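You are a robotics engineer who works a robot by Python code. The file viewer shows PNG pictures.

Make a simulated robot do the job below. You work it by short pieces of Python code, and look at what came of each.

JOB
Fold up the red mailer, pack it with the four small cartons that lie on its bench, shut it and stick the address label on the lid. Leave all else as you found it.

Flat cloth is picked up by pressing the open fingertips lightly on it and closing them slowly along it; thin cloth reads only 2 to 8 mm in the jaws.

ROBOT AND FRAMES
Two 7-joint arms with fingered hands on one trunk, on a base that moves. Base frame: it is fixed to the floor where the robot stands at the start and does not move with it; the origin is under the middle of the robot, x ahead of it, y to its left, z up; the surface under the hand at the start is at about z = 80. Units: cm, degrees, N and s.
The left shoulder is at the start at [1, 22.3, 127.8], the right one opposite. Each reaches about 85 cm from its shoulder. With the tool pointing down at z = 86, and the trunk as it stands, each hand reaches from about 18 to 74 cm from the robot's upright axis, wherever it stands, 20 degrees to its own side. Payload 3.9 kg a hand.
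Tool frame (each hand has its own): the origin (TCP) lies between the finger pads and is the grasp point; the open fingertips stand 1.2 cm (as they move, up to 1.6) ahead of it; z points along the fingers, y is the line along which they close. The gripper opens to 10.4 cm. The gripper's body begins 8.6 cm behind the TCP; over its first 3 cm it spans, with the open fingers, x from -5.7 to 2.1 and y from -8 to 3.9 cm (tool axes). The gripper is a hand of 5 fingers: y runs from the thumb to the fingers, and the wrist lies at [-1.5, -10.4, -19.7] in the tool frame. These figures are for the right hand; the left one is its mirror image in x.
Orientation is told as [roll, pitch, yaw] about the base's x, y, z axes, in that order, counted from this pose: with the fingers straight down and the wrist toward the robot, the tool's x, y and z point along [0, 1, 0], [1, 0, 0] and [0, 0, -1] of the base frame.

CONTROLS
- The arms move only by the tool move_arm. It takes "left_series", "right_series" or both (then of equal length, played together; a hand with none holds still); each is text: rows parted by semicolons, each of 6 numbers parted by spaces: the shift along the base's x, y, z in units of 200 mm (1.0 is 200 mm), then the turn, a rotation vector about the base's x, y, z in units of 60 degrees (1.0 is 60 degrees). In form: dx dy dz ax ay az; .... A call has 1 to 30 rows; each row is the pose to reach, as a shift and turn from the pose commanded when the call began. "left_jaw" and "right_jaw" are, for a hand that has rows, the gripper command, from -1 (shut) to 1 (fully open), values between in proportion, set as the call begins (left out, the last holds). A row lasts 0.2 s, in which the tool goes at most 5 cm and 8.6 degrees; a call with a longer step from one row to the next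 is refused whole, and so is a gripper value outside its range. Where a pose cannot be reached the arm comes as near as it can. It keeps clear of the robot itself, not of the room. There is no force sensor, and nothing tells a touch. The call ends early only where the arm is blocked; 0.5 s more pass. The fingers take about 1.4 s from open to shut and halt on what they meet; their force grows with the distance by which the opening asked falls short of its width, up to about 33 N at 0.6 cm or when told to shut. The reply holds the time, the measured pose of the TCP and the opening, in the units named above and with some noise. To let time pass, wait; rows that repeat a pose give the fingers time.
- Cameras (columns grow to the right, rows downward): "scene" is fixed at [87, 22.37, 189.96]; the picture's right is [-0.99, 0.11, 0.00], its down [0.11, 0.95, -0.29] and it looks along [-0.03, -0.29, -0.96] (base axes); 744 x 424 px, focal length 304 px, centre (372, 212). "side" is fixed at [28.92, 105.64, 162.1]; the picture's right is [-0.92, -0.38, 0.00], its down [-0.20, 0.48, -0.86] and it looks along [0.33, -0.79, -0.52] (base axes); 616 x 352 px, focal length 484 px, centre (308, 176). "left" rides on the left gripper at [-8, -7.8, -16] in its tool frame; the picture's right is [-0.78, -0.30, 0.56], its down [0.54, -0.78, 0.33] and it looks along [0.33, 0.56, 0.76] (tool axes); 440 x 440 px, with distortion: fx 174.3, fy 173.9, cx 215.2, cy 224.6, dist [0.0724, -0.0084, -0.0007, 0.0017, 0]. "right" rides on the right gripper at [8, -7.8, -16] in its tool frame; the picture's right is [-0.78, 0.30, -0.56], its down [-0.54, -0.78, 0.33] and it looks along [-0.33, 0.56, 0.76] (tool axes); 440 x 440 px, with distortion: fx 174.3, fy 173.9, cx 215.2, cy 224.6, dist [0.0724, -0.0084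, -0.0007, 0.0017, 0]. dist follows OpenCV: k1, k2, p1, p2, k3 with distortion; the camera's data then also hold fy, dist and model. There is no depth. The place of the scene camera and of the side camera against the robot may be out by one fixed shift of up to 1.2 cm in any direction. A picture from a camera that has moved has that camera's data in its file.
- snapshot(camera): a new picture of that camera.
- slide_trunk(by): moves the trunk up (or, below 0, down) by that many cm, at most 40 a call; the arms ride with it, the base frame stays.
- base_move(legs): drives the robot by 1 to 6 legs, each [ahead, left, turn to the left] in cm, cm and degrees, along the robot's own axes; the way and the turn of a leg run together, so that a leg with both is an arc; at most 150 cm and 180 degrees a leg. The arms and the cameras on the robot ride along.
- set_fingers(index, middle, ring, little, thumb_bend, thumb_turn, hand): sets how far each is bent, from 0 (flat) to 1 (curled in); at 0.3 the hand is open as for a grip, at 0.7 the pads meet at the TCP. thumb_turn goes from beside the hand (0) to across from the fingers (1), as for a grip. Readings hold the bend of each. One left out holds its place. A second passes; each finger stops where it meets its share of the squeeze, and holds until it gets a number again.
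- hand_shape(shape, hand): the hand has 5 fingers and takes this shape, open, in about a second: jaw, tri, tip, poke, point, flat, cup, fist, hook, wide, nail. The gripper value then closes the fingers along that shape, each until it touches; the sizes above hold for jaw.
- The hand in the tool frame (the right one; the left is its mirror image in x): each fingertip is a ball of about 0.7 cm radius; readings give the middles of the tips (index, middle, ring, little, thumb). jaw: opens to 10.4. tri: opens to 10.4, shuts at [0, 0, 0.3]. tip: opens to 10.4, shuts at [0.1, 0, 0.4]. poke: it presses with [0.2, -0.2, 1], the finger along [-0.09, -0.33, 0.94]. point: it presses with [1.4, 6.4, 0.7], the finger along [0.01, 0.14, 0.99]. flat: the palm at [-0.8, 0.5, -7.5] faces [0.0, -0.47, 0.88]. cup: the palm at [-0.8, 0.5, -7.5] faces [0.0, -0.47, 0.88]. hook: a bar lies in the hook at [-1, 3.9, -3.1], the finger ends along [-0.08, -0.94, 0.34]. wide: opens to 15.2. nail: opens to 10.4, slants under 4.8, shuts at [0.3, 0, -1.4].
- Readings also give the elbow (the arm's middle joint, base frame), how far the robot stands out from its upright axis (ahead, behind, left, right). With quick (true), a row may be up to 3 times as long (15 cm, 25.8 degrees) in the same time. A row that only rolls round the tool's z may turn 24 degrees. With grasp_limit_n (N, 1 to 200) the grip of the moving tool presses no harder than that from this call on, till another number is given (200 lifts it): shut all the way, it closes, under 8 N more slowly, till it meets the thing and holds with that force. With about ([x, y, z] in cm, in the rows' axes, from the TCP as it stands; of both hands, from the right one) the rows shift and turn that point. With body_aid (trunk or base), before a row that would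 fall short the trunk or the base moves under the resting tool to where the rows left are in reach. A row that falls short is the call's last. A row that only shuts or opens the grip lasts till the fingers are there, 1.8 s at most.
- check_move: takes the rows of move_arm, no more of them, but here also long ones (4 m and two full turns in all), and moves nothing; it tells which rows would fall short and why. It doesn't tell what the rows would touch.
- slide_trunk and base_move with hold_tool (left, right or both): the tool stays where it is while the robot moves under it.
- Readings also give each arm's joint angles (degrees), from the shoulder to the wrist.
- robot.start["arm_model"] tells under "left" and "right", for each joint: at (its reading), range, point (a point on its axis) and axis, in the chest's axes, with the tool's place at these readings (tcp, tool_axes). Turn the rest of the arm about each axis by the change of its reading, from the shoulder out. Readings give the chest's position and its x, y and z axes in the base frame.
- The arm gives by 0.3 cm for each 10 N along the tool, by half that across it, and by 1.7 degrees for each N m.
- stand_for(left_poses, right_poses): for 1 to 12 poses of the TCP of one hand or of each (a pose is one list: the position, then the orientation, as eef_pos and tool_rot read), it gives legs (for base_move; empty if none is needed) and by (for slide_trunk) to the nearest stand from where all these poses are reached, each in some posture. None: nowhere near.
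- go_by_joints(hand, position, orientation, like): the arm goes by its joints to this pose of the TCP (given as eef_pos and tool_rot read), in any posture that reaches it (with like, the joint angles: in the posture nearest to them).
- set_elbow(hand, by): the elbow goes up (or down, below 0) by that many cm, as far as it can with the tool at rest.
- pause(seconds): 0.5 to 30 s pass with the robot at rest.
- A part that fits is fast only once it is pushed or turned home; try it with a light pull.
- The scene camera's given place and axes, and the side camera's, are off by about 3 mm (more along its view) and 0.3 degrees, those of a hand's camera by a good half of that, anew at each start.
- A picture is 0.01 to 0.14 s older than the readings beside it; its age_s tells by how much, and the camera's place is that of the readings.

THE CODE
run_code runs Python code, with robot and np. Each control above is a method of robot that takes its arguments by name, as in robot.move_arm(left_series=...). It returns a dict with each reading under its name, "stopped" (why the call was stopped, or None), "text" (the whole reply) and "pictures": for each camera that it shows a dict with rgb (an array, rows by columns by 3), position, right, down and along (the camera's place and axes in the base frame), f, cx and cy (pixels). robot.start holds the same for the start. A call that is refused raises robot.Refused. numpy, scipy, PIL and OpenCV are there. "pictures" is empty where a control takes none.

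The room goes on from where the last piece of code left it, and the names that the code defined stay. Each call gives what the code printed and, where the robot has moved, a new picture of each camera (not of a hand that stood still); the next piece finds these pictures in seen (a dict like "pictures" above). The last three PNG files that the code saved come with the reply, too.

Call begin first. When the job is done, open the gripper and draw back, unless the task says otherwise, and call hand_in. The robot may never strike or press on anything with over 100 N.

Request:
begin()

```text
The code runs in /workdir/runs/start0.
time: 0.0
left_eef_pos: [55.24, -0.71, 106.37]
left_tool_rot: [0.0, 0.0, 0.0]
left_finger_gap: 10.37
left_shape: jaw
left_bend: [0.3, 0.3, 0.3, 0.3, 0.3, 0.97]
left_fingertips: [[-0.55, 5.88, 0.31], [1.07, 5.84, 0.39], [2.74, 5.97, -0.07], [4.29, 5.7, -1.87], [0.0, -5.86, 0.17]]
left_joint angles: [74.6, 13.1, -71.9, 86.5, 39.4, -88.4, 65.6]
left_elbow: [32.13, 27.78, 119.82]
right_eef_pos: [47.03, -39.71, 102.52]
right_tool_rot: [0.3, 0.0, 0.0]
right_finger_gap: 10.35
right_shape: jaw
right_bend: [0.3, 0.3, 0.3, 0.3, 0.3, 0.97]
right_fingertips: [[0.54, 5.79, 0.32], [-1.13, 5.93, 0.38], [-2.83, 5.93, 0.03], [-4.25, 5.67, -1.96], [-0.03, -5.85, 0.19]]
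right_joint angles: [22.5, 30.3, 12.5, 107.4, 32.3, -96.7, -1.6]
right_elbow: [13.59, -39.18, 102.42]
trunk travel left (down, up): [-39.1, 0.0]
robot x, y, heading: [-0.07, -0.27, -0.1]
stands out: [62.8, 30.0, 34.8, 46.6]
chest position: [-2.85, 0.05, 127.79]
chest axes: [[1.0, 0.0, -0.0009], [0.0, 1.0, 0.0007], [0.0009, -0.0007, 1.0]]
at 0 s; pictures: scene, right, left, side
```

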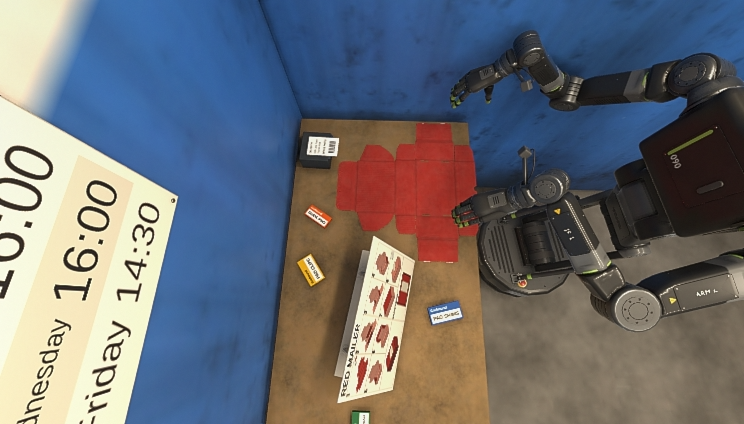

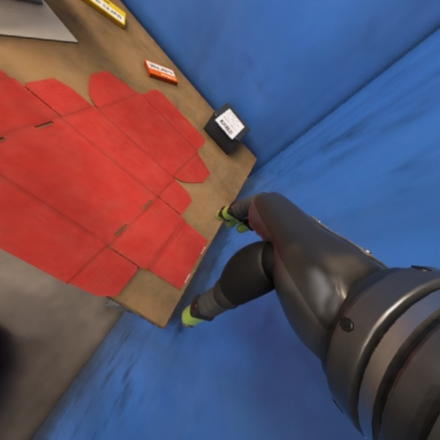

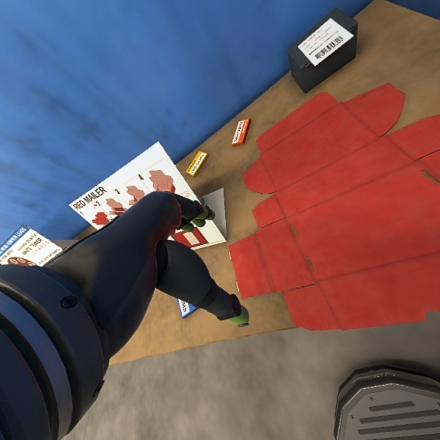

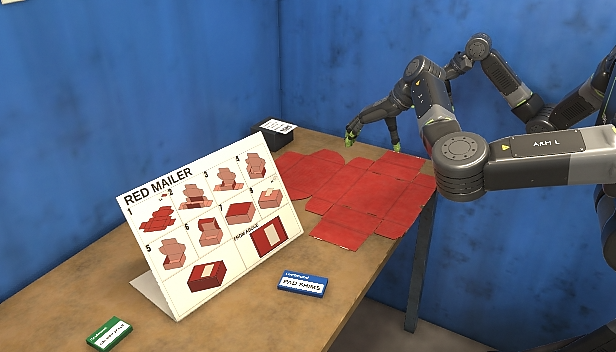

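```python
import numpy as np, cv2, json
from PIL import Image
s=robot.start
print(s.keys())
print({k:v for k,v in s.items() if k not in('pictures','text')})
P=s['pictures']
for k,p in P.items():
    print(k,{a:b for a,b in p.items() if a!='rgb'})
def crop(p,x0,y0,x1,y1,sc,name):
    im=Image.fromarray(p['rgb'][y0:y1,x0:x1]).resize((int((x1-x0)*sc),int((y1-y0)*sc)),Image.BICUBIC); im.save(name)
crop(P['side'],100,110,450,340,4,'a.png')
crop(P['scene'],270,100,510,424,4,'b.png')
```

```text
dict_keys(['stopped', 'text', 'time', 'left_eef_pos', 'left_tool_rot', 'left_finger_gap', 'left_shape', 'left_bend', 'left_fingertips', 'left_joint angles', 'left_elbow', 'right_eef_pos', 'right_tool_rot', 'right_finger_gap', 'right_shape', 'right_bend', 'right_fingertips', 'right_joint angles', 'right_elbow', 'trunk travel left (down, up)', 'robot x, y, heading', 'stands out', 'chest position', 'chest axes', 'pictures', 'arm_model'])
{'stopped': None, 'time': 0.0, 'left_eef_pos': [55.24, -0.71, 106.37], 'left_tool_rot': [0.0, 0.0, 0.0], 'left_finger_gap': 10.37, 'left_shape': 'jaw', 'left_bend': [0.3, 0.3, 0.3, 0.3, 0.3, 0.97], 'left_fingertips': [[-0.55, 5.88, 0.31], [1.07, 5.84, 0.39], [2.74, 5.97, -0.07], [4.29, 5.7, -1.87], [0.0, -5.86, 0.17]], 'left_joint angles': [74.6, 13.1, -71.9, 86.5, 39.4, -88.4, 65.6], 'left_elbow': [32.13, 27.78, 119.82], 'right_eef_pos': [47.03, -39.71, 102.52], 'right_tool_rot': [0.3, 0.0, 0.0], 'right_finger_gap': 10.35, 'right_shape': 'jaw', 'right_bend': [0.3, 0.3, 0.3, 0.3, 0.3, 0.97], 'right_fingertips': [[0.54, 5.79, 0.32], [-1.13, 5.93, 0.38], [-2.83, 5.93, 0.03], [-4.25, 5.67, -1.96], [-0.03, -5.85, 0.19]], 'right_joint angles': [22.5, 30.3, 12.5, 107.4, 32.3, -96.7, -1.6], 'right_elbow': [13.59, -39.18, 102.42], 'trunk travel left (down, up)':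 [-39.1, 0.0], 'robot x, y, heading': [-0.07, -0.27, -0.1], 'stands out': [62.8, 30.0, 34.8, 46.6], 'chest position': [-2.85, 0.05, 127.79], 'chest axes': [[1.0, 0.0, -0.0009], [0.0, 1.0, 0.0007], [0.0009, -0.0007, 1.0]], 'arm_model': {'left': {'at': [74.55, 13.08, -71.9, 86.51, 39.44, -88.37, 65.61], 'range': [[-66.0, 170.0], [-23.0, 147.0], [-147.0, 147.0], [2.0, 144.0], [-164.0, 164.0], [-115.0, 115.0], [-172.0, 172.0]], 'point': [[3.9, 15.44, -0.09], [3.9, 22.39, -0.09], [13.12, 24.62, -2.64], [35.24, 27.95, -8.09], [40.43, 19.71, -6.44], [47.56, 0.99, -1.78], [50.87, 0.99, -6.17]], 'axis': [[0.0, -1.0, 0.0007], [0.2656, 0.0007, 0.9641], [-0.9391, -0.2262, 0.2588], [-0.1846, -0.3032, -0.9349], [-0.3466, 0.9102, -0.2267], [-0.7268, -0.4134, -0.5485], [-0.6025, 0.0005, 0.7981]], 'slides': [False, False, False, False, False, False, False], 'tcp': [58.02, -0.52, -21.49], 'tool_axes': [[-0.0001, 1.0, -0.0007], [1.0, 0.0001, 0.0009], [0.0009, -0.0007, -1.0]]}, 'right': {'at': [22.48, 30.28, 12.49, 107.39, 32.33, -96.71, -1.58], 'range': [[-66.0, 170.0], [-23.0, 147.0], [-147.0, 147.0], [2.0, 144.0], [-164.0, 164.0], [-115.0, 115.0], [-172.0, 172.0]], 'point': [[3.9, -15.27, -0.07], [3.9, -22.22, -0.06], [7.15, -27.18, -7.9], [16.45, -39.13, -25.23], [24.59, -40.46, -19.78], [39.43, -41.02, -5.56], [42.74, -41.02, -9.95]], 'axis': [[0.0, -1.0, 0.0007], [-0.9237, -0.0003, -0.3831], [0.3309, -0.5048, -0.7973], [-0.3884, -0.8429, 0.3725], [0.7218, -0.027, 0.6916], [-0.0219, -0.9996, -0.0162], [0.6027, -0.0002, -0.798]], 'slides': [False, False, False, False, False, False, False], 'tcp': [49.89, -39.52, -25.27], 'tool_axes': [[-0.0001, 1.0, -0.0004], [1.0, 0.0001, 0.0011], [0.0011, -0.0004, -1.0]]}}}
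scene {'position': array([ 87.  ,  22.37, 189.96]), 'right': array([-0.9936,  0.1125,  0.    ]), 'down': array([ 0.1076,  0.9497, -0.2941]), 'along': array([-0.0331, -0.2922, -0.9558]), 'f': 304.3, 'cx': 372.0, 'cy': 212.0, 'age_s': 0.061}
right {'position': array([ 39.45, -31.72, 118.35]), 'right': array([ 0.2969, -0.7755,  0.5572]), 'down': array([-0.7763, -0.5358, -0.3321]), 'along': array([ 0.5561, -0.334 , -0.7611]), 'f': 174.3, 'cx': 215.2, 'cy': 224.6, 'fy': 173.9, 'dist': array([ 0.0724, -0.0084, -0.0007,  0.0017,  0.    ]), 'model': 'radial', 'age_s': 0.049}
left {'position': array([ 47.58,  -8.67, 122.33]), 'right': array([-0.2957, -0.7747, -0.559 ]), 'down': array([-0.777 ,  0.5355, -0.3311]), 'along': array([ 0.5558,  0.3365, -0.7603]), 'f': 174.3, 'cx': 215.2, 'cy': 224.6, 'fy': 173.9, 'dist': array([ 0.0724, -0.0084, -0.0007,  0.0017,  0.    ]), 'model': 'radial', 'age_s': 0.024}
side {'position': array([ 28.92, 105.64, 162.1 ]), 'right': array([-0.9245, -0.3812,  0.    ]), 'down': array([-0.1965,  0.4767, -0.8568]), 'along': array([ 0.3266, -0.7921, -0.5156]), 'f': 483.6, 'cx': 308.0, 'cy': 176.0, 'age_s': 0.062}
at 0 s; pictures: a.png, b.png
```

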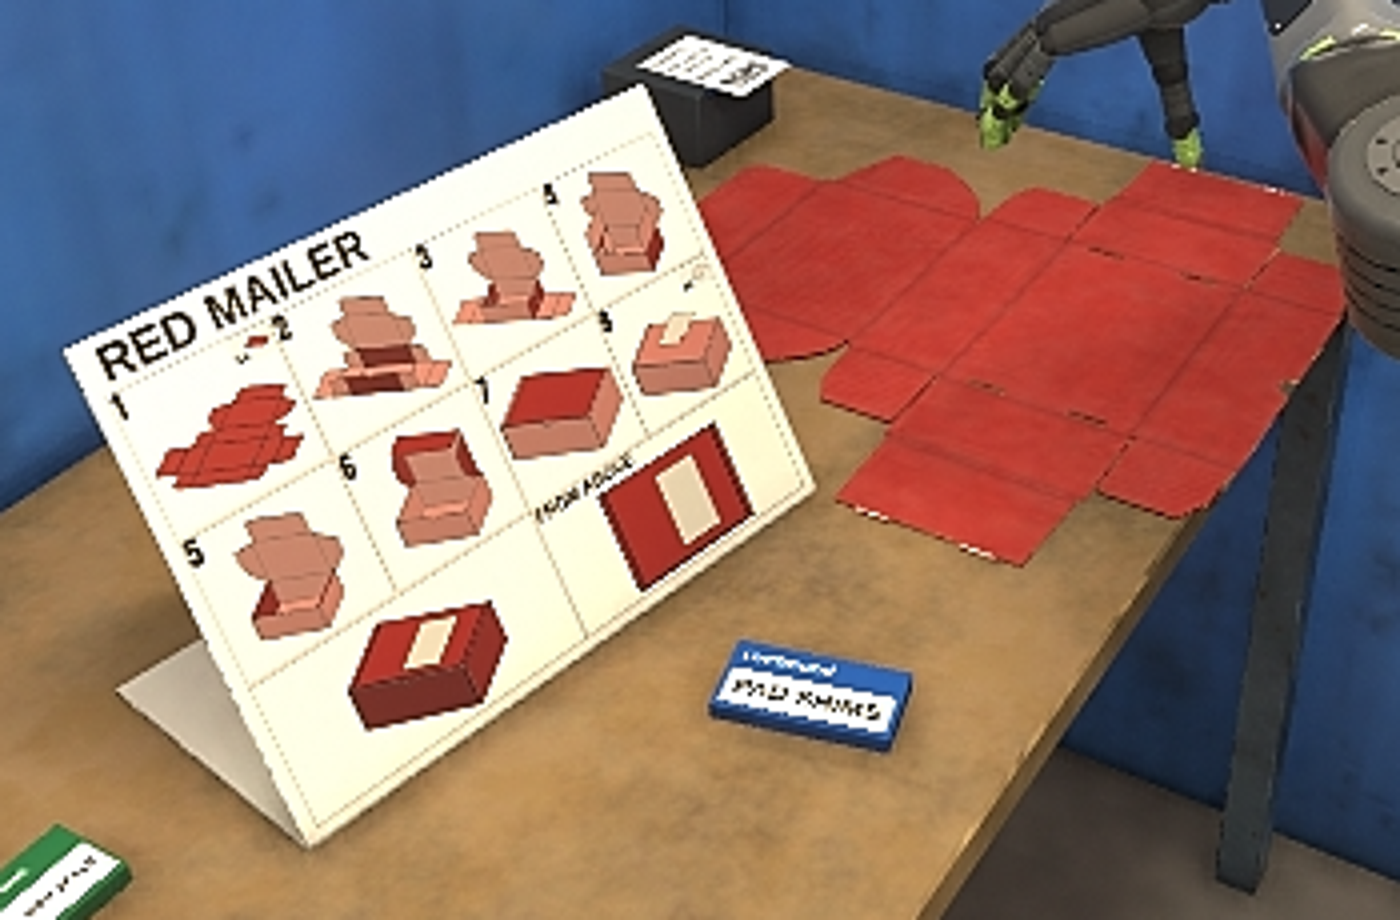

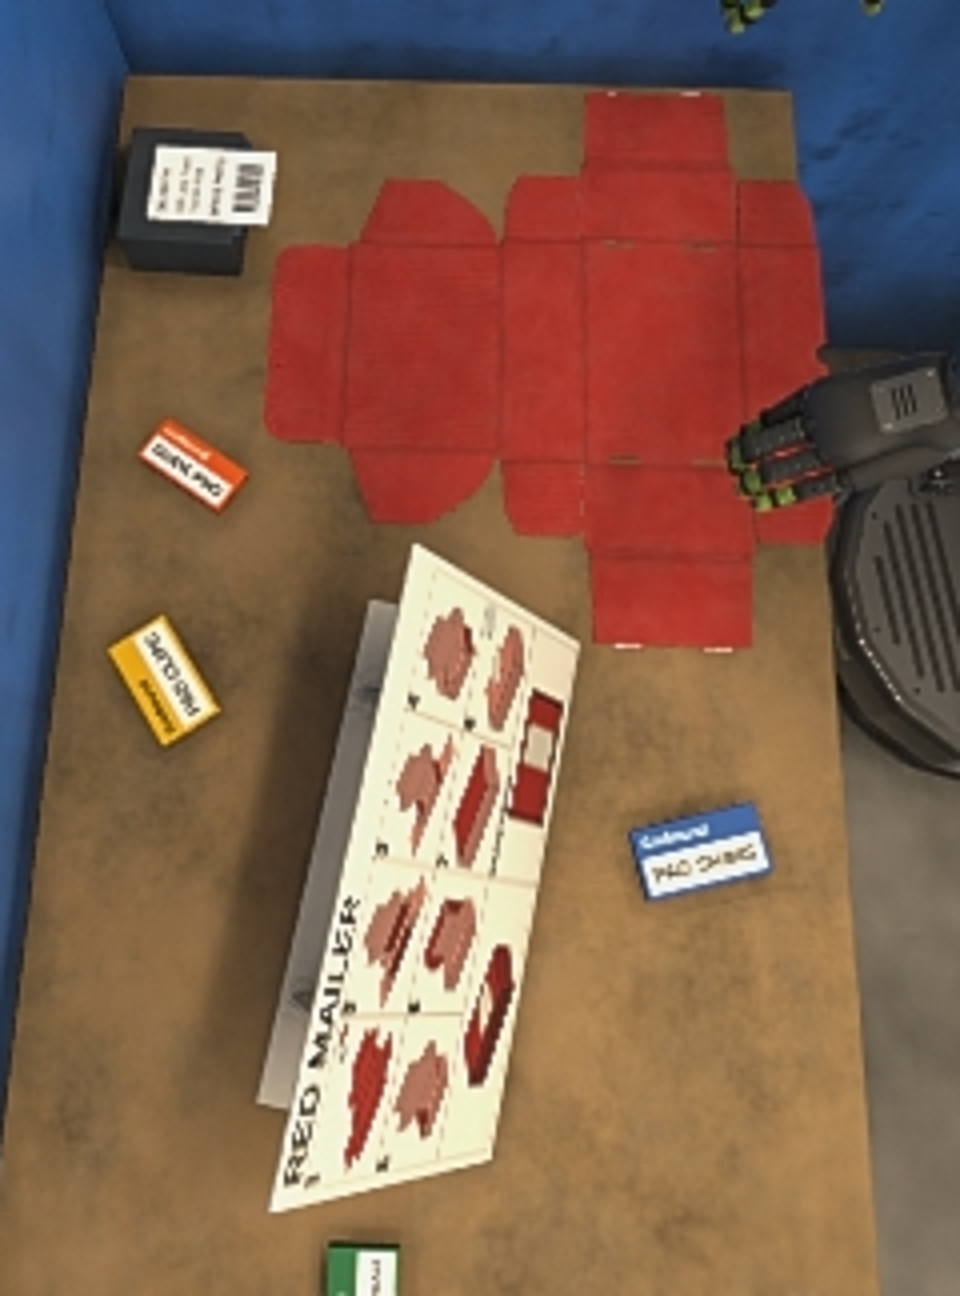

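```python
from scipy.spatial.transform import Rotation as Rot
from PIL import ImageDraw
np.set_printoptions(precision=2,suppress=True,linewidth=160)
def proj(p,X):
    X=np.asarray(X,float); d=X-p['position']
    x=d@p['right']; y=d@p['down']; z=d@p['along']
    z=np.where(z<1e-3,1e-3,z)
    x=x/z;y=y/z
    if 'dist' in p:
        k1,k2,p1,p2,k3=p['dist']; r2=x*x+y*y
        r2c=np.minimum(r2,6)
        f=1+k1*r2c+k2*r2c**2+k3*r2c**3
        x,y=x*f+2*p1*x*y+p2*(r2+2*x*x), y*f+p1*(r2+2*y*y)+2*p2*x*y
    return np.stack([p['cx']+p['f']*x,p['cy']+p.get('fy',p['f'])*y],-1)
def ray(p,u,v):
    if 'dist' in p:
        K=np.array([[p['f'],0,p['cx']],[0,p['fy'],p['cy']],[0,0,1]])
        x,y=cv2.undistortPointsIter(np.array([[[u,v]]],float),K,np.array(p['dist']),None,None,(3,50,1e-9))[0,0]
    else: x,y=(u-p['cx'])/p['f'],(v-p['cy'])/p['f']
    d=p['along']+x*p['right']+y*p['down']; return d/np.linalg.norm(d)
def onz(p,u,v,z):
    d=ray(p,u,v); return p['position']+d*(z-p['position'][2])/d[2]
def tri(*obs):
    A=np.zeros((3,3));b=np.zeros(3)
    for p,u,v in obs:
        d=ray(p,u,v);M=np.eye(3)-np.outer(d,d);A+=M;b+=M@p['position']
    X=np.linalg.solve(A,b)
    return X,[float(np.linalg.norm(np.cross(X-p['position'],ray(p,u,v)))) for p,u,v in obs]
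def ortho(p,z,xr,yr,sc=15,grid=5,name=None):
    # picture: up = +x, left = +y
    H=int((xr[1]-xr[0])*sc);W=int((yr[1]-yr[0])*sc)
    xs=xr[1]-(np.arange(H)+.5)/sc; ys=yr[1]-(np.arange(W)+.5)/sc
    X=np.stack(list(np.meshgrid(xs,ys,indexing='ij'))+[np.full((H,W),z)],-1)
    uv=(proj(p,X)-0.5).astype(np.float32)
    im=cv2.remap(p['rgb'],uv[...,0],uv[...,1],cv2.INTER_CUBIC)
    im=Image.fromarray(im); d=ImageDraw.Draw(im,'RGBA')
    if grid:
        for x in np.arange(np.ceil(xr[0]/grid)*grid,xr[1],grid):
            r=(xr[1]-x)*sc; d.line([(0,r),(W,r)],fill=(255,255,255,60)); d.text((2,r-10),'%g'%x,fill=(255,255,0,255))
        for y in np.arange(np.ceil(yr[0]/grid)*grid,yr[1],grid):
            c=(yr[1]-y)*sc; d.line([(c,0),(c,H)],fill=(255,255,255,60)); d.text((c+2,2),'%g'%y,fill=(255,255,0,255))
    if name: im.save(name)
    return im
ortho(P['scene'],80,(35,125),(-65,20),12,name='a.png')
ortho(P['left'],80,(35,125),(-65,20),12,name='b.png')
ortho(P['right'],80,(35,125),(-65,20),12,name='c.png')
```

```text
at 0 s; pictures: a.png, b.png, c.png
```

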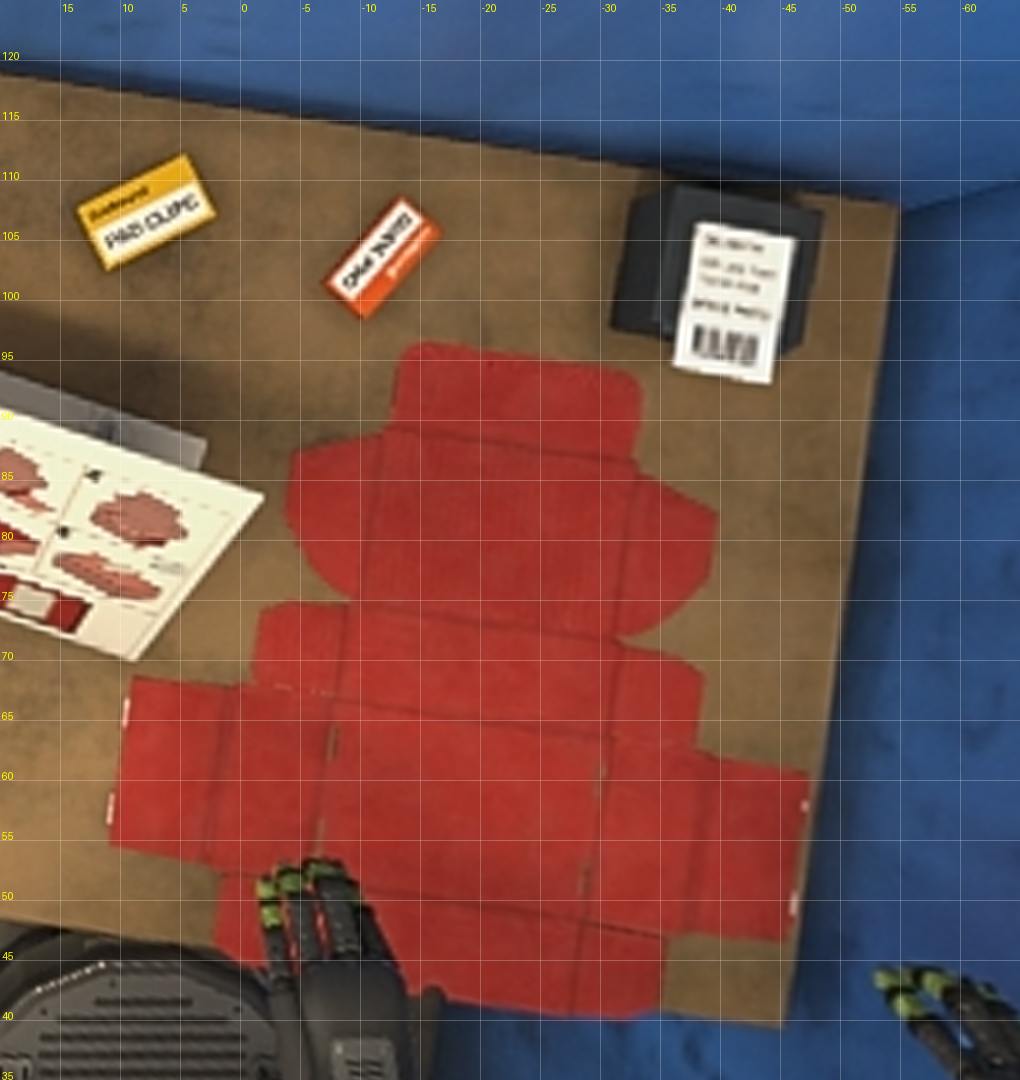

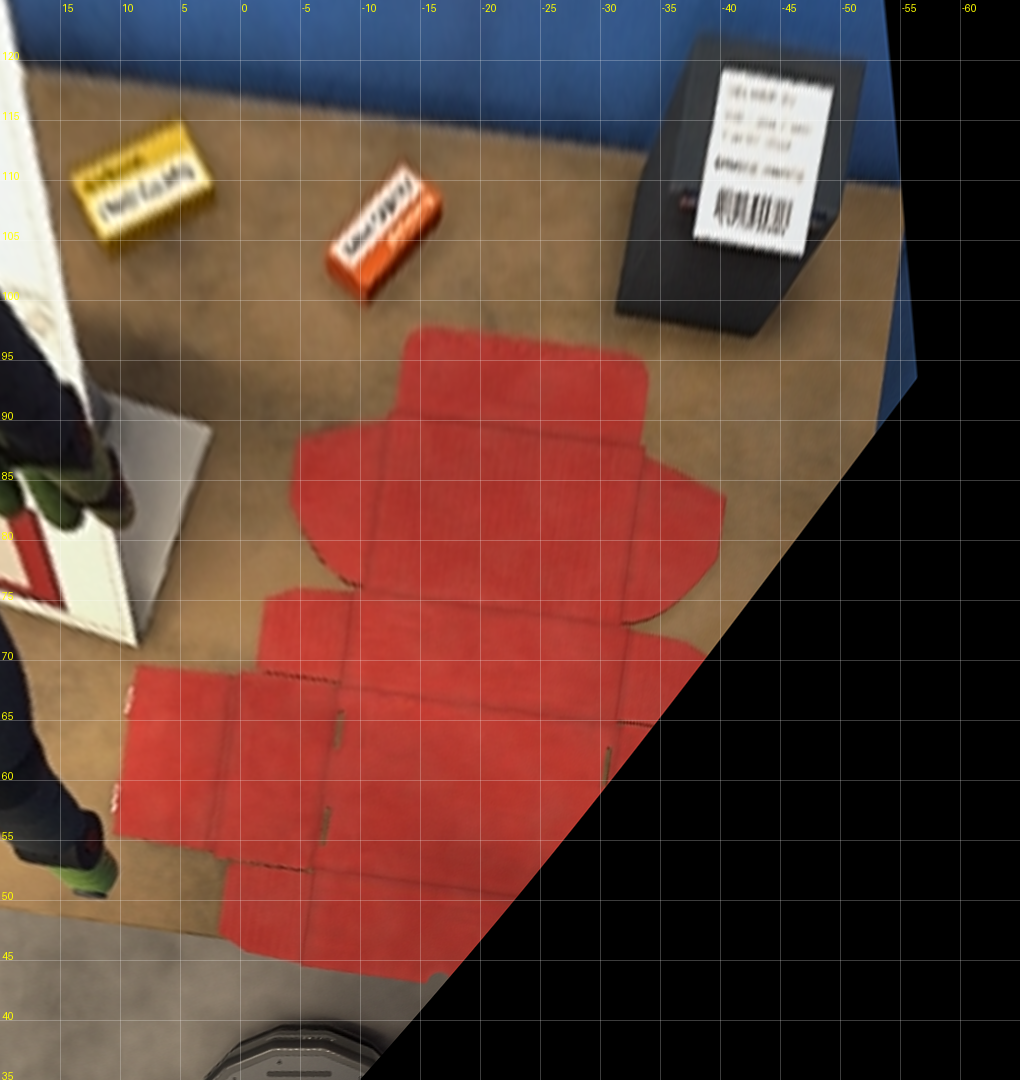

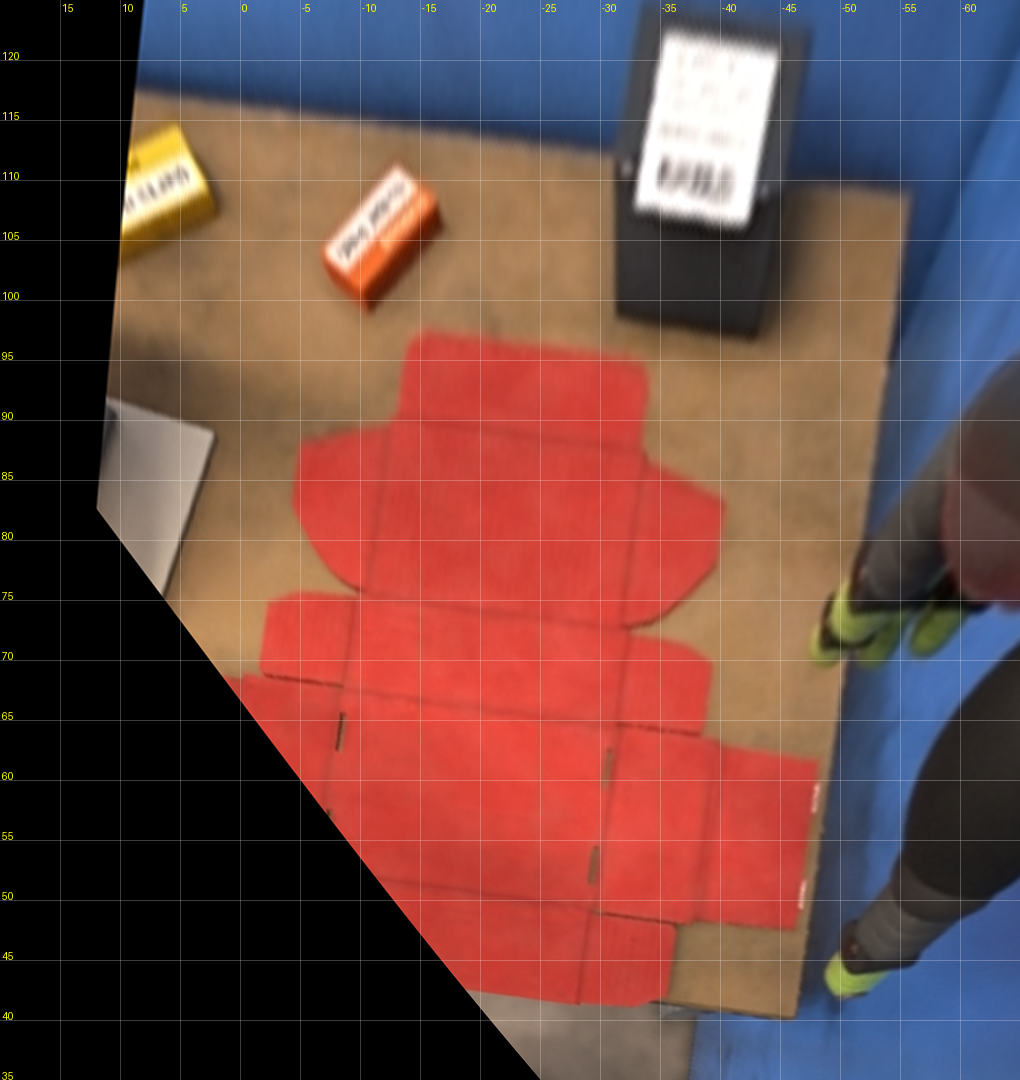

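```python
S=P['scene'];D=P['side']
print('floor/wall',onz(S,590,190,0),onz(S,480,187,0), onz(D,440,322,0), onz(D,500,338,0))
print('table corner far right',tri((S,301.5,119),(P['right'],256.5,158)))
print('card top right',tri((S,270+416/4,100+543/4),(D,100+645/4,110+84/4)))
print('card top left',tri((S,270+272/4,100+1212/4),(D,100+64/4,110+349/4)))
print('card bot right',tri((S,270+581/4,100+641/4),(D,100+817/4,110+492/4)))
print('card bot left',tri((S,270+492/4,100+1158/4),(D,100+313/4,110+846/4)))
print('green',onz(D,109,333,81.5),'blue',onz(D,303,282,81.5))
R0=np.array([[0,1,0],[1,0,0],[0,0,-1]],float).T
def RPY(r,p,y): return Rot.from_euler('xyz',[r,p,y],degrees=True).as_matrix()@R0
def toRPY(R): return Rot.from_matrix(R@R0.T).as_euler('xyz',degrees=True)
def Rax(ax,deg): ax=np.asarray(ax,float); return Rot.from_rotvec(ax/np.linalg.norm(ax)*np.radians(deg)).as_matrix()
last=dict(s); cmd={}
def meas(h): return np.array(last[h+'_eef_pos'],float),RPY(*last[h+'_tool_rot'])
def sync(h=None):
    for k in ([h] if h else ['left','right']): cmd[k]=meas(k)
sync()
pics=dict(P)
def upd(r):
    last.update({k:v for k,v in r.items() if k!='pictures'}); pics.update(r.get('pictures',{})); return r
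def status(hs=('left','right')):
    for h in hs:
        p,R=meas(h); e=p-cmd[h][0]; a=np.degrees(np.linalg.norm(Rot.from_matrix(R@cmd[h][1].T).as_rotvec()))
        print(h,'pos',p,'rot',last[h+'_tool_rot'],'err',e,'%.1f'%a,'gap',last[h+'_finger_gap'],'elbow',last[h+'_elbow'],'q',last[h+'_joint angles'])
def rowstr(h,poses):
    p0,Q0=cmd[h]
    return '; '.join(' '.join('%.5f'%v for v in list((p-p0)/20)+list(Rot.from_matrix(R@Q0.T).as_rotvec(degrees=True)/60)) for p,R in poses)
def interp(a,b,t):
    rv=Rot.from_matrix(b[1]@a[1].T).as_rotvec()
    return (a[0]+(b[0]-a[0])*t, Rot.from_rotvec(rv*t).as_matrix()@a[1])
def nsteps(a,b,v,w):
    return max(1,int(np.ceil(max(np.linalg.norm(b[0]-a[0])/v,np.degrees(np.linalg.norm(Rot.from_matrix(b[1]@a[1].T).as_rotvec()))/w)-1e-6)))
def plan(L=None,R=None,v=3.5,w=7):
    W={h:([x] if isinstance(x,tuple) else list(x)) for h,x in (('left',L),('right',R)) if x is not None}
    n=max(len(x) for x in W.values())
    for h in W:
        W[h]=[(np.array(p,float),Q) for p,Q in W[h]]; W[h]+= [W[h][-1]]*(n-len(W[h]))
    cur={h:cmd[h] for h in W}; rows={h:[] for h in W}
    for i in range(n):
        k=max(nsteps(cur[h],W[h][i],v,w) for h in W)
        for h in W:
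            rows[h]+=[interp(cur[h],W[h][i],(j+1)/k) for j in range(k)]; cur[h]=W[h][i]
    return rows
def go(L=None,R=None,v=3.5,w=7,lj=None,rj=None,quiet=False,**kw):
    rows=plan(L,R,v,w); N=len(next(iter(rows.values())))
    for i in range(0,N,30):
        a={h+'_series':rowstr(h,rows[h][i:i+30]) for h in rows}
        if i==0:
            if lj is not None:a['left_jaw']=lj
            if rj is not None:a['right_jaw']=rj
        r=upd(robot.move_arm(**a,**kw))
        for h in rows: cmd[h]=rows[h][i:i+30][-1]
        bad=r['stopped'] or any(np.linalg.norm(meas(h)[0]-cmd[h][0])>1.5 for h in rows)
        if bad:
            print('STOPPED',r['stopped']); print(r['text'][:600]); status(rows.keys())
            for h in rows: sync(h)
            return False
    if not quiet: status(rows.keys())
    return True
def chk(L=None,R=None):
    a={}
    for h,x in (('left',L),('right',R)):
        if x is not None:
            x=[x] if isinstance(x,tuple) else x
            a[h+'_series']=rowstr(h,[(np.array(p,float),Q) for p,Q in x])
    r=robot.check_move(**a); print(r['text']); return r
def snap(*cs):
    for c in cs: upd(robot.snapshot(camera=c))
r=chk(L=([58,38,104],RPY(0,-20,10)))
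print(r.keys())
```

```text
floor/wall [-66.  -34.6   0. ] [  6.55 -44.98   0.  ] [ 32.05 -51.85   0.  ] [  7.46 -52.65   0.  ]
table corner far right (array([107.79, -54.81,  80.54]), [0.23498422585440573, 0.23498422585439754])
card top right (array([ 84.29,   3.82, 106.57]), [0.06146066620559859, 0.06146066620557936])
card top left (array([ 97.57,  43.6 , 106.7 ]), [0.059326002011663735, 0.05932600201166925])
card bot right (array([69.91,  8.71, 80.61]), [0.0791487121256346, 0.07914871212564535])
card bot left (array([83.14, 48.36, 80.93]), [0.1268314677024489, 0.12683146770243733])
green [94.24 56.85 81.5 ] blue [62.5 27.3 81.5]
every row is in reach
left fingertips at the last pose, as now bent (base frame): [[63.4, 38.5, 105.6], [63.3, 40.2, 105.6], [62.9, 41.9, 106.0], [61.8, 43.2, 107.7], [52.5, 37.2, 101.7]]
dict_keys(['stopped', 'text', 'every row is in reach', 'left fingertips at the last pose, as now bent (base frame)', 'pictures'])
at 0 s; pictures: scene, side
```

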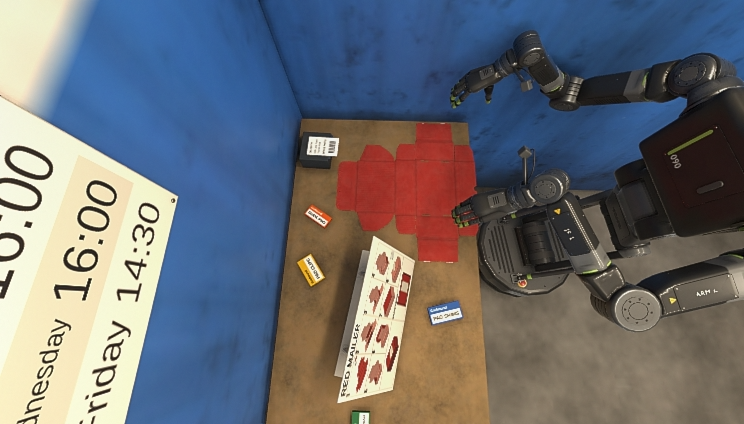

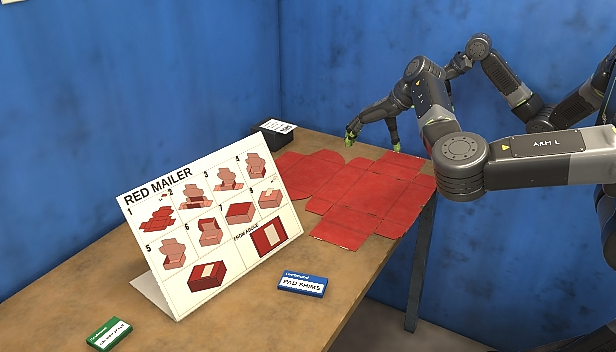

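```python
go(L=[([55,15,110],RPY(0,-10,-5)),([72,38,103],RPY(0,-20,-15))])
crop(pics['left'],0,0,440,440,3,'a.png')
```

```text
left pos [ 72.04  38.1  102.92] rot [-0.3, -19.7, -14.8] err [ 0.04  0.1  -0.08] 0.4 gap 10.38 elbow [26.32, 41.31, 119.28] q [68.0, 38.3, -56.3, 42.0, 87.9, -36.4, -28.3]
at 3 s; pictures: scene, left, side, a.png
```

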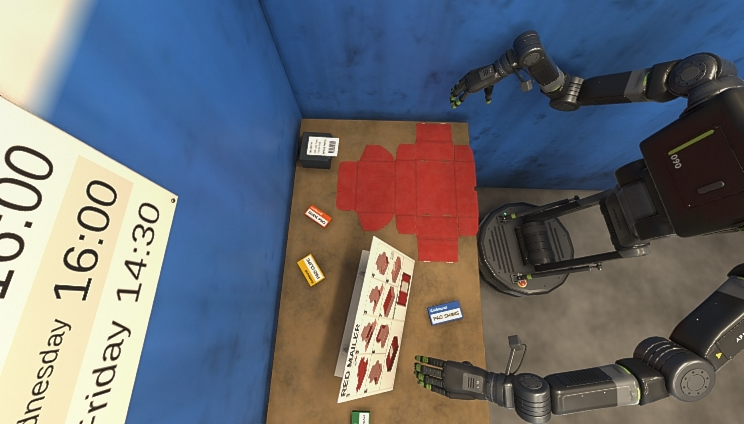

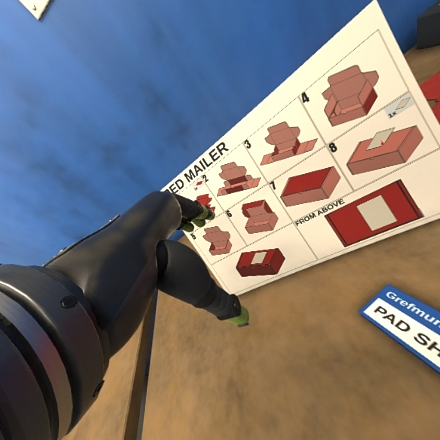

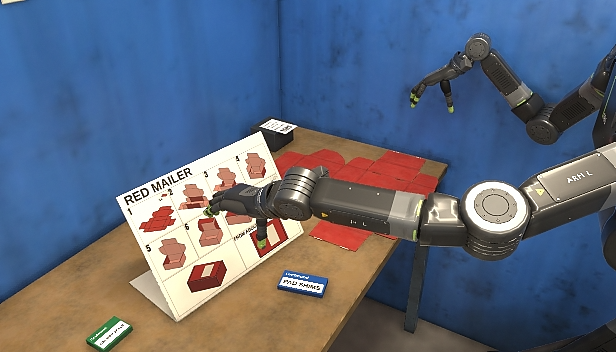

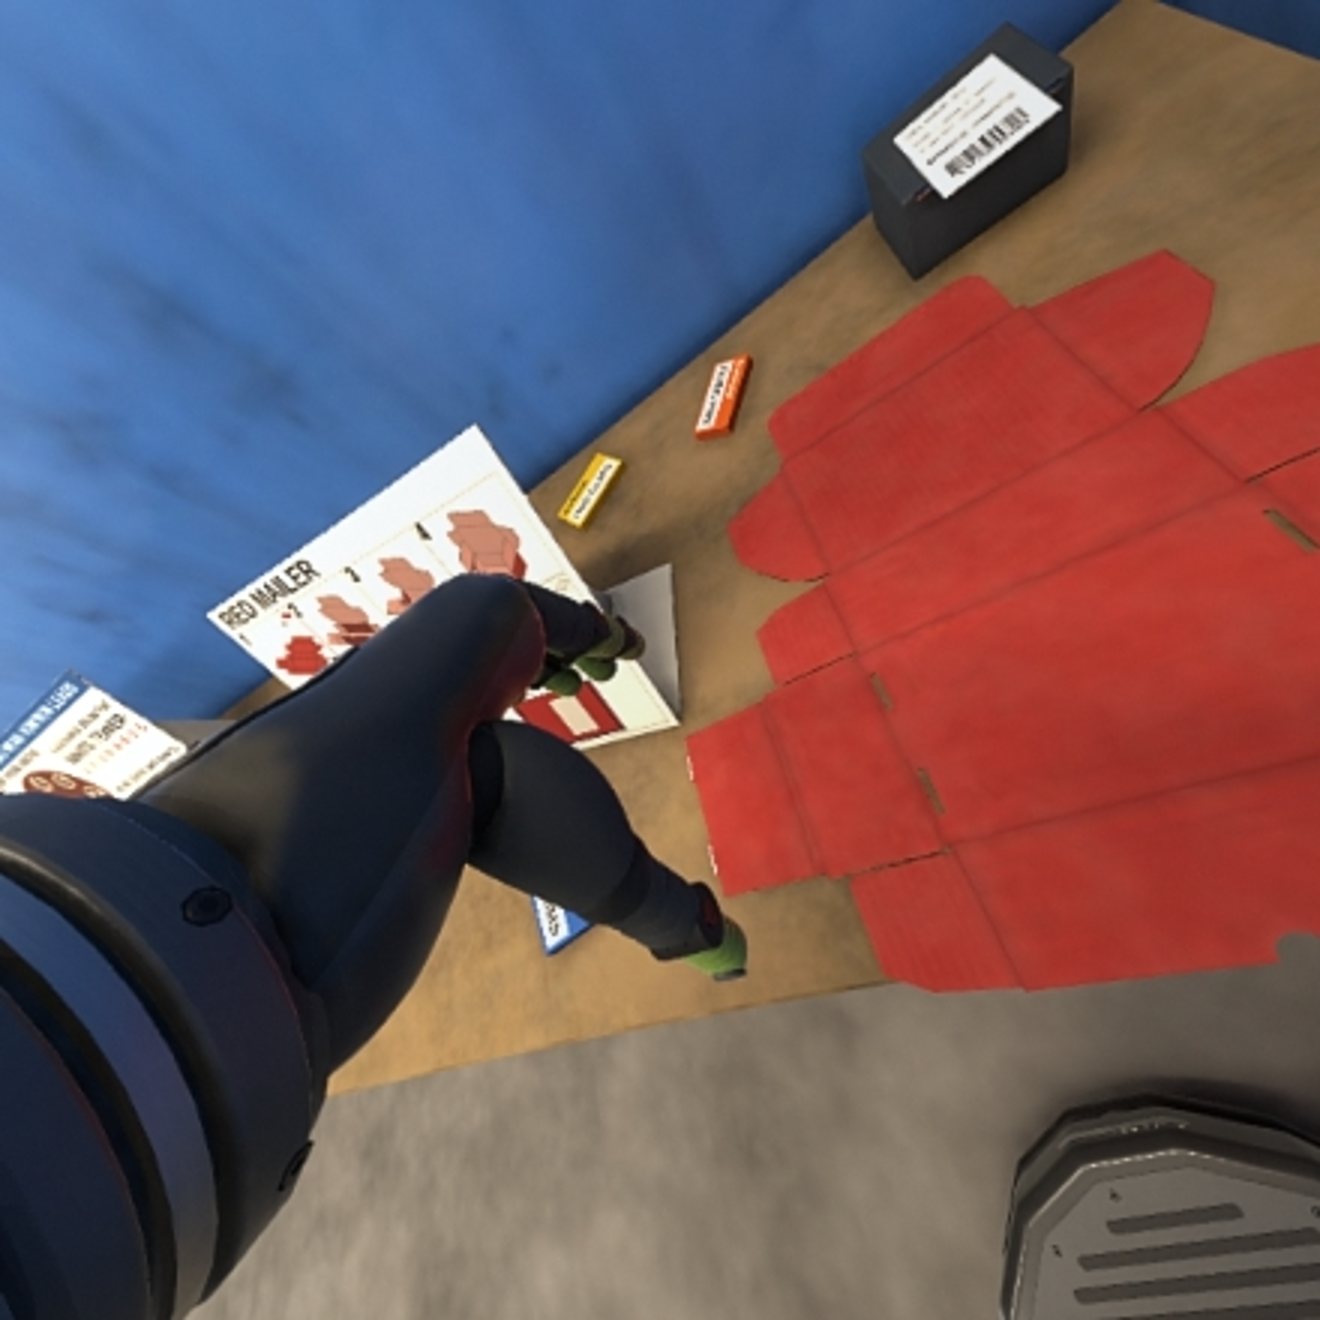

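```python
print(seen.keys())
pics.update(seen)
def plane(p,O,A,B,W,H,name=None):
    a=(np.arange(W)+.5)/W;b=(np.arange(H)+.5)/H
    X=np.array(O)+a[None,:,None]*np.array(A)+b[:,None,None]*np.array(B)
    uv=(proj(p,X)-0.5).astype(np.float32)
    im=Image.fromarray(cv2.remap(p['rgb'],uv[...,0],uv[...,1],cv2.INTER_LANCZOS4))
    if name: im.save(name)
    return im
TL=np.array([98.3,43.1,106.3]);TR=np.array([85,3.3,106.2]);BL=np.array([83.9,47.9,80.3])
plane(pics['left'],TL,TR-TL,BL-TL,1260,900,'a.png')
snap('left'); print({a:b for a,b in pics['left'].items() if a!='rgb'})
```

```text
dict_keys(['scene', 'right', 'left', 'side'])
{'position': array([ 57.84,  33.76, 115.41]), 'right': array([-0.29, -0.73, -0.62]), 'down': array([-0.46,  0.67, -0.58]), 'along': array([ 0.84,  0.12, -0.53]), 'f': 174.3, 'cx': 215.2, 'cy': 224.6, 'fy': 173.9, 'dist': array([ 0.07, -0.01, -0.  ,  0.  ,  0.  ]), 'model': 'radial', 'age_s': 0.041}
at 3 s; pictures: a.png
```

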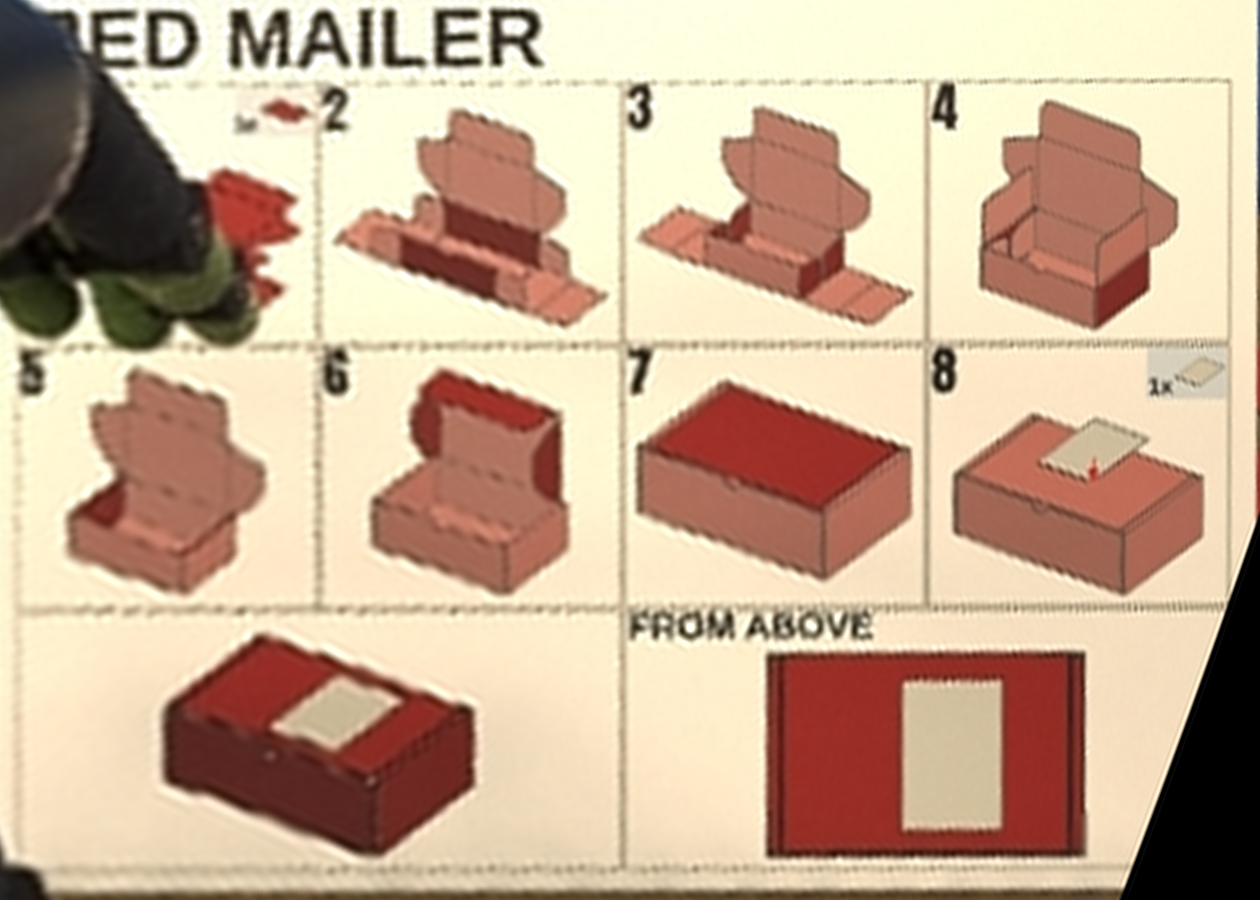

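```python
views=[]
def look(h,pos,R):
    go(**{h[0].upper():(pos,R)},quiet=True); snap(h); views.append((h,pics[h])); return pics[h]
go(L=([58,20,108],RPY(0,0,-10)),quiet=True)
look('left',[54,2,98],RPY(0,10,-10))
look('left',[62,-10,97],RPY(0,10,-20))
look('left',[66,-12,99],RPY(0,0,-40))
status(['left'])
for i,(h,p) in enumerate(views): ortho(p,80.2,(36,100),(-52,16),16,name='abc'[i]+'.png')
```

```text
STOPPED None
time: 10.4
left_eef_pos: [64.07, -11.06, 98.09]
left_tool_rot: [-0.2, 3.9, -31.9]
left_finger_gap: 10.38
left_shape: jaw
left_bend: [0.3, 0.3, 0.3, 0.3, 0.3, 0.97]
left_fingertips: [[-0.55, 5.88, 0.31], [1.07, 5.84, 0.39], [2.74, 5.97, -0.07], [4.29, 5.7, -1.87], [0.0, -5.86, 0.17]]
left_joint angles: [79.4, -21.0, -78.0, 9.4, 74.1, -49.7, -1.9]
left_elbow: [30.39, 8.88, 122.91]
left hand out of reach, approached as far as the arm can: row 3 (row 3: the arm is stretched; short by 0.9 cm and 3.0 degrees)
right_eef_pos: [47.09, -39.57, 102.54]
right_tool_rot: [0.3, 0.1, 0.0]
right_finger_gap: 10
left pos [ 64.07 -11.06  98.09] rot [-0.2, 3.9, -31.9] err [-1.93  0.94 -0.91] 9.0 gap 10.38 elbow [30.39, 8.88, 122.91] q [79.4, -21.0, -78.0, 9.4, 74.1, -49.7, -1.9]
left pos [ 64.07 -11.06  98.09] rot [-0.2, 3.9, -31.9] err [0. 0. 0.] 0.0 gap 10.38 elbow [30.39, 8.88, 122.91] q [79.4, -21.0, -78.0, 9.4, 74.1, -49.7, -1.9]
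at 10 s; pictures: scene, left, side, a.png, b.png, c.png
```

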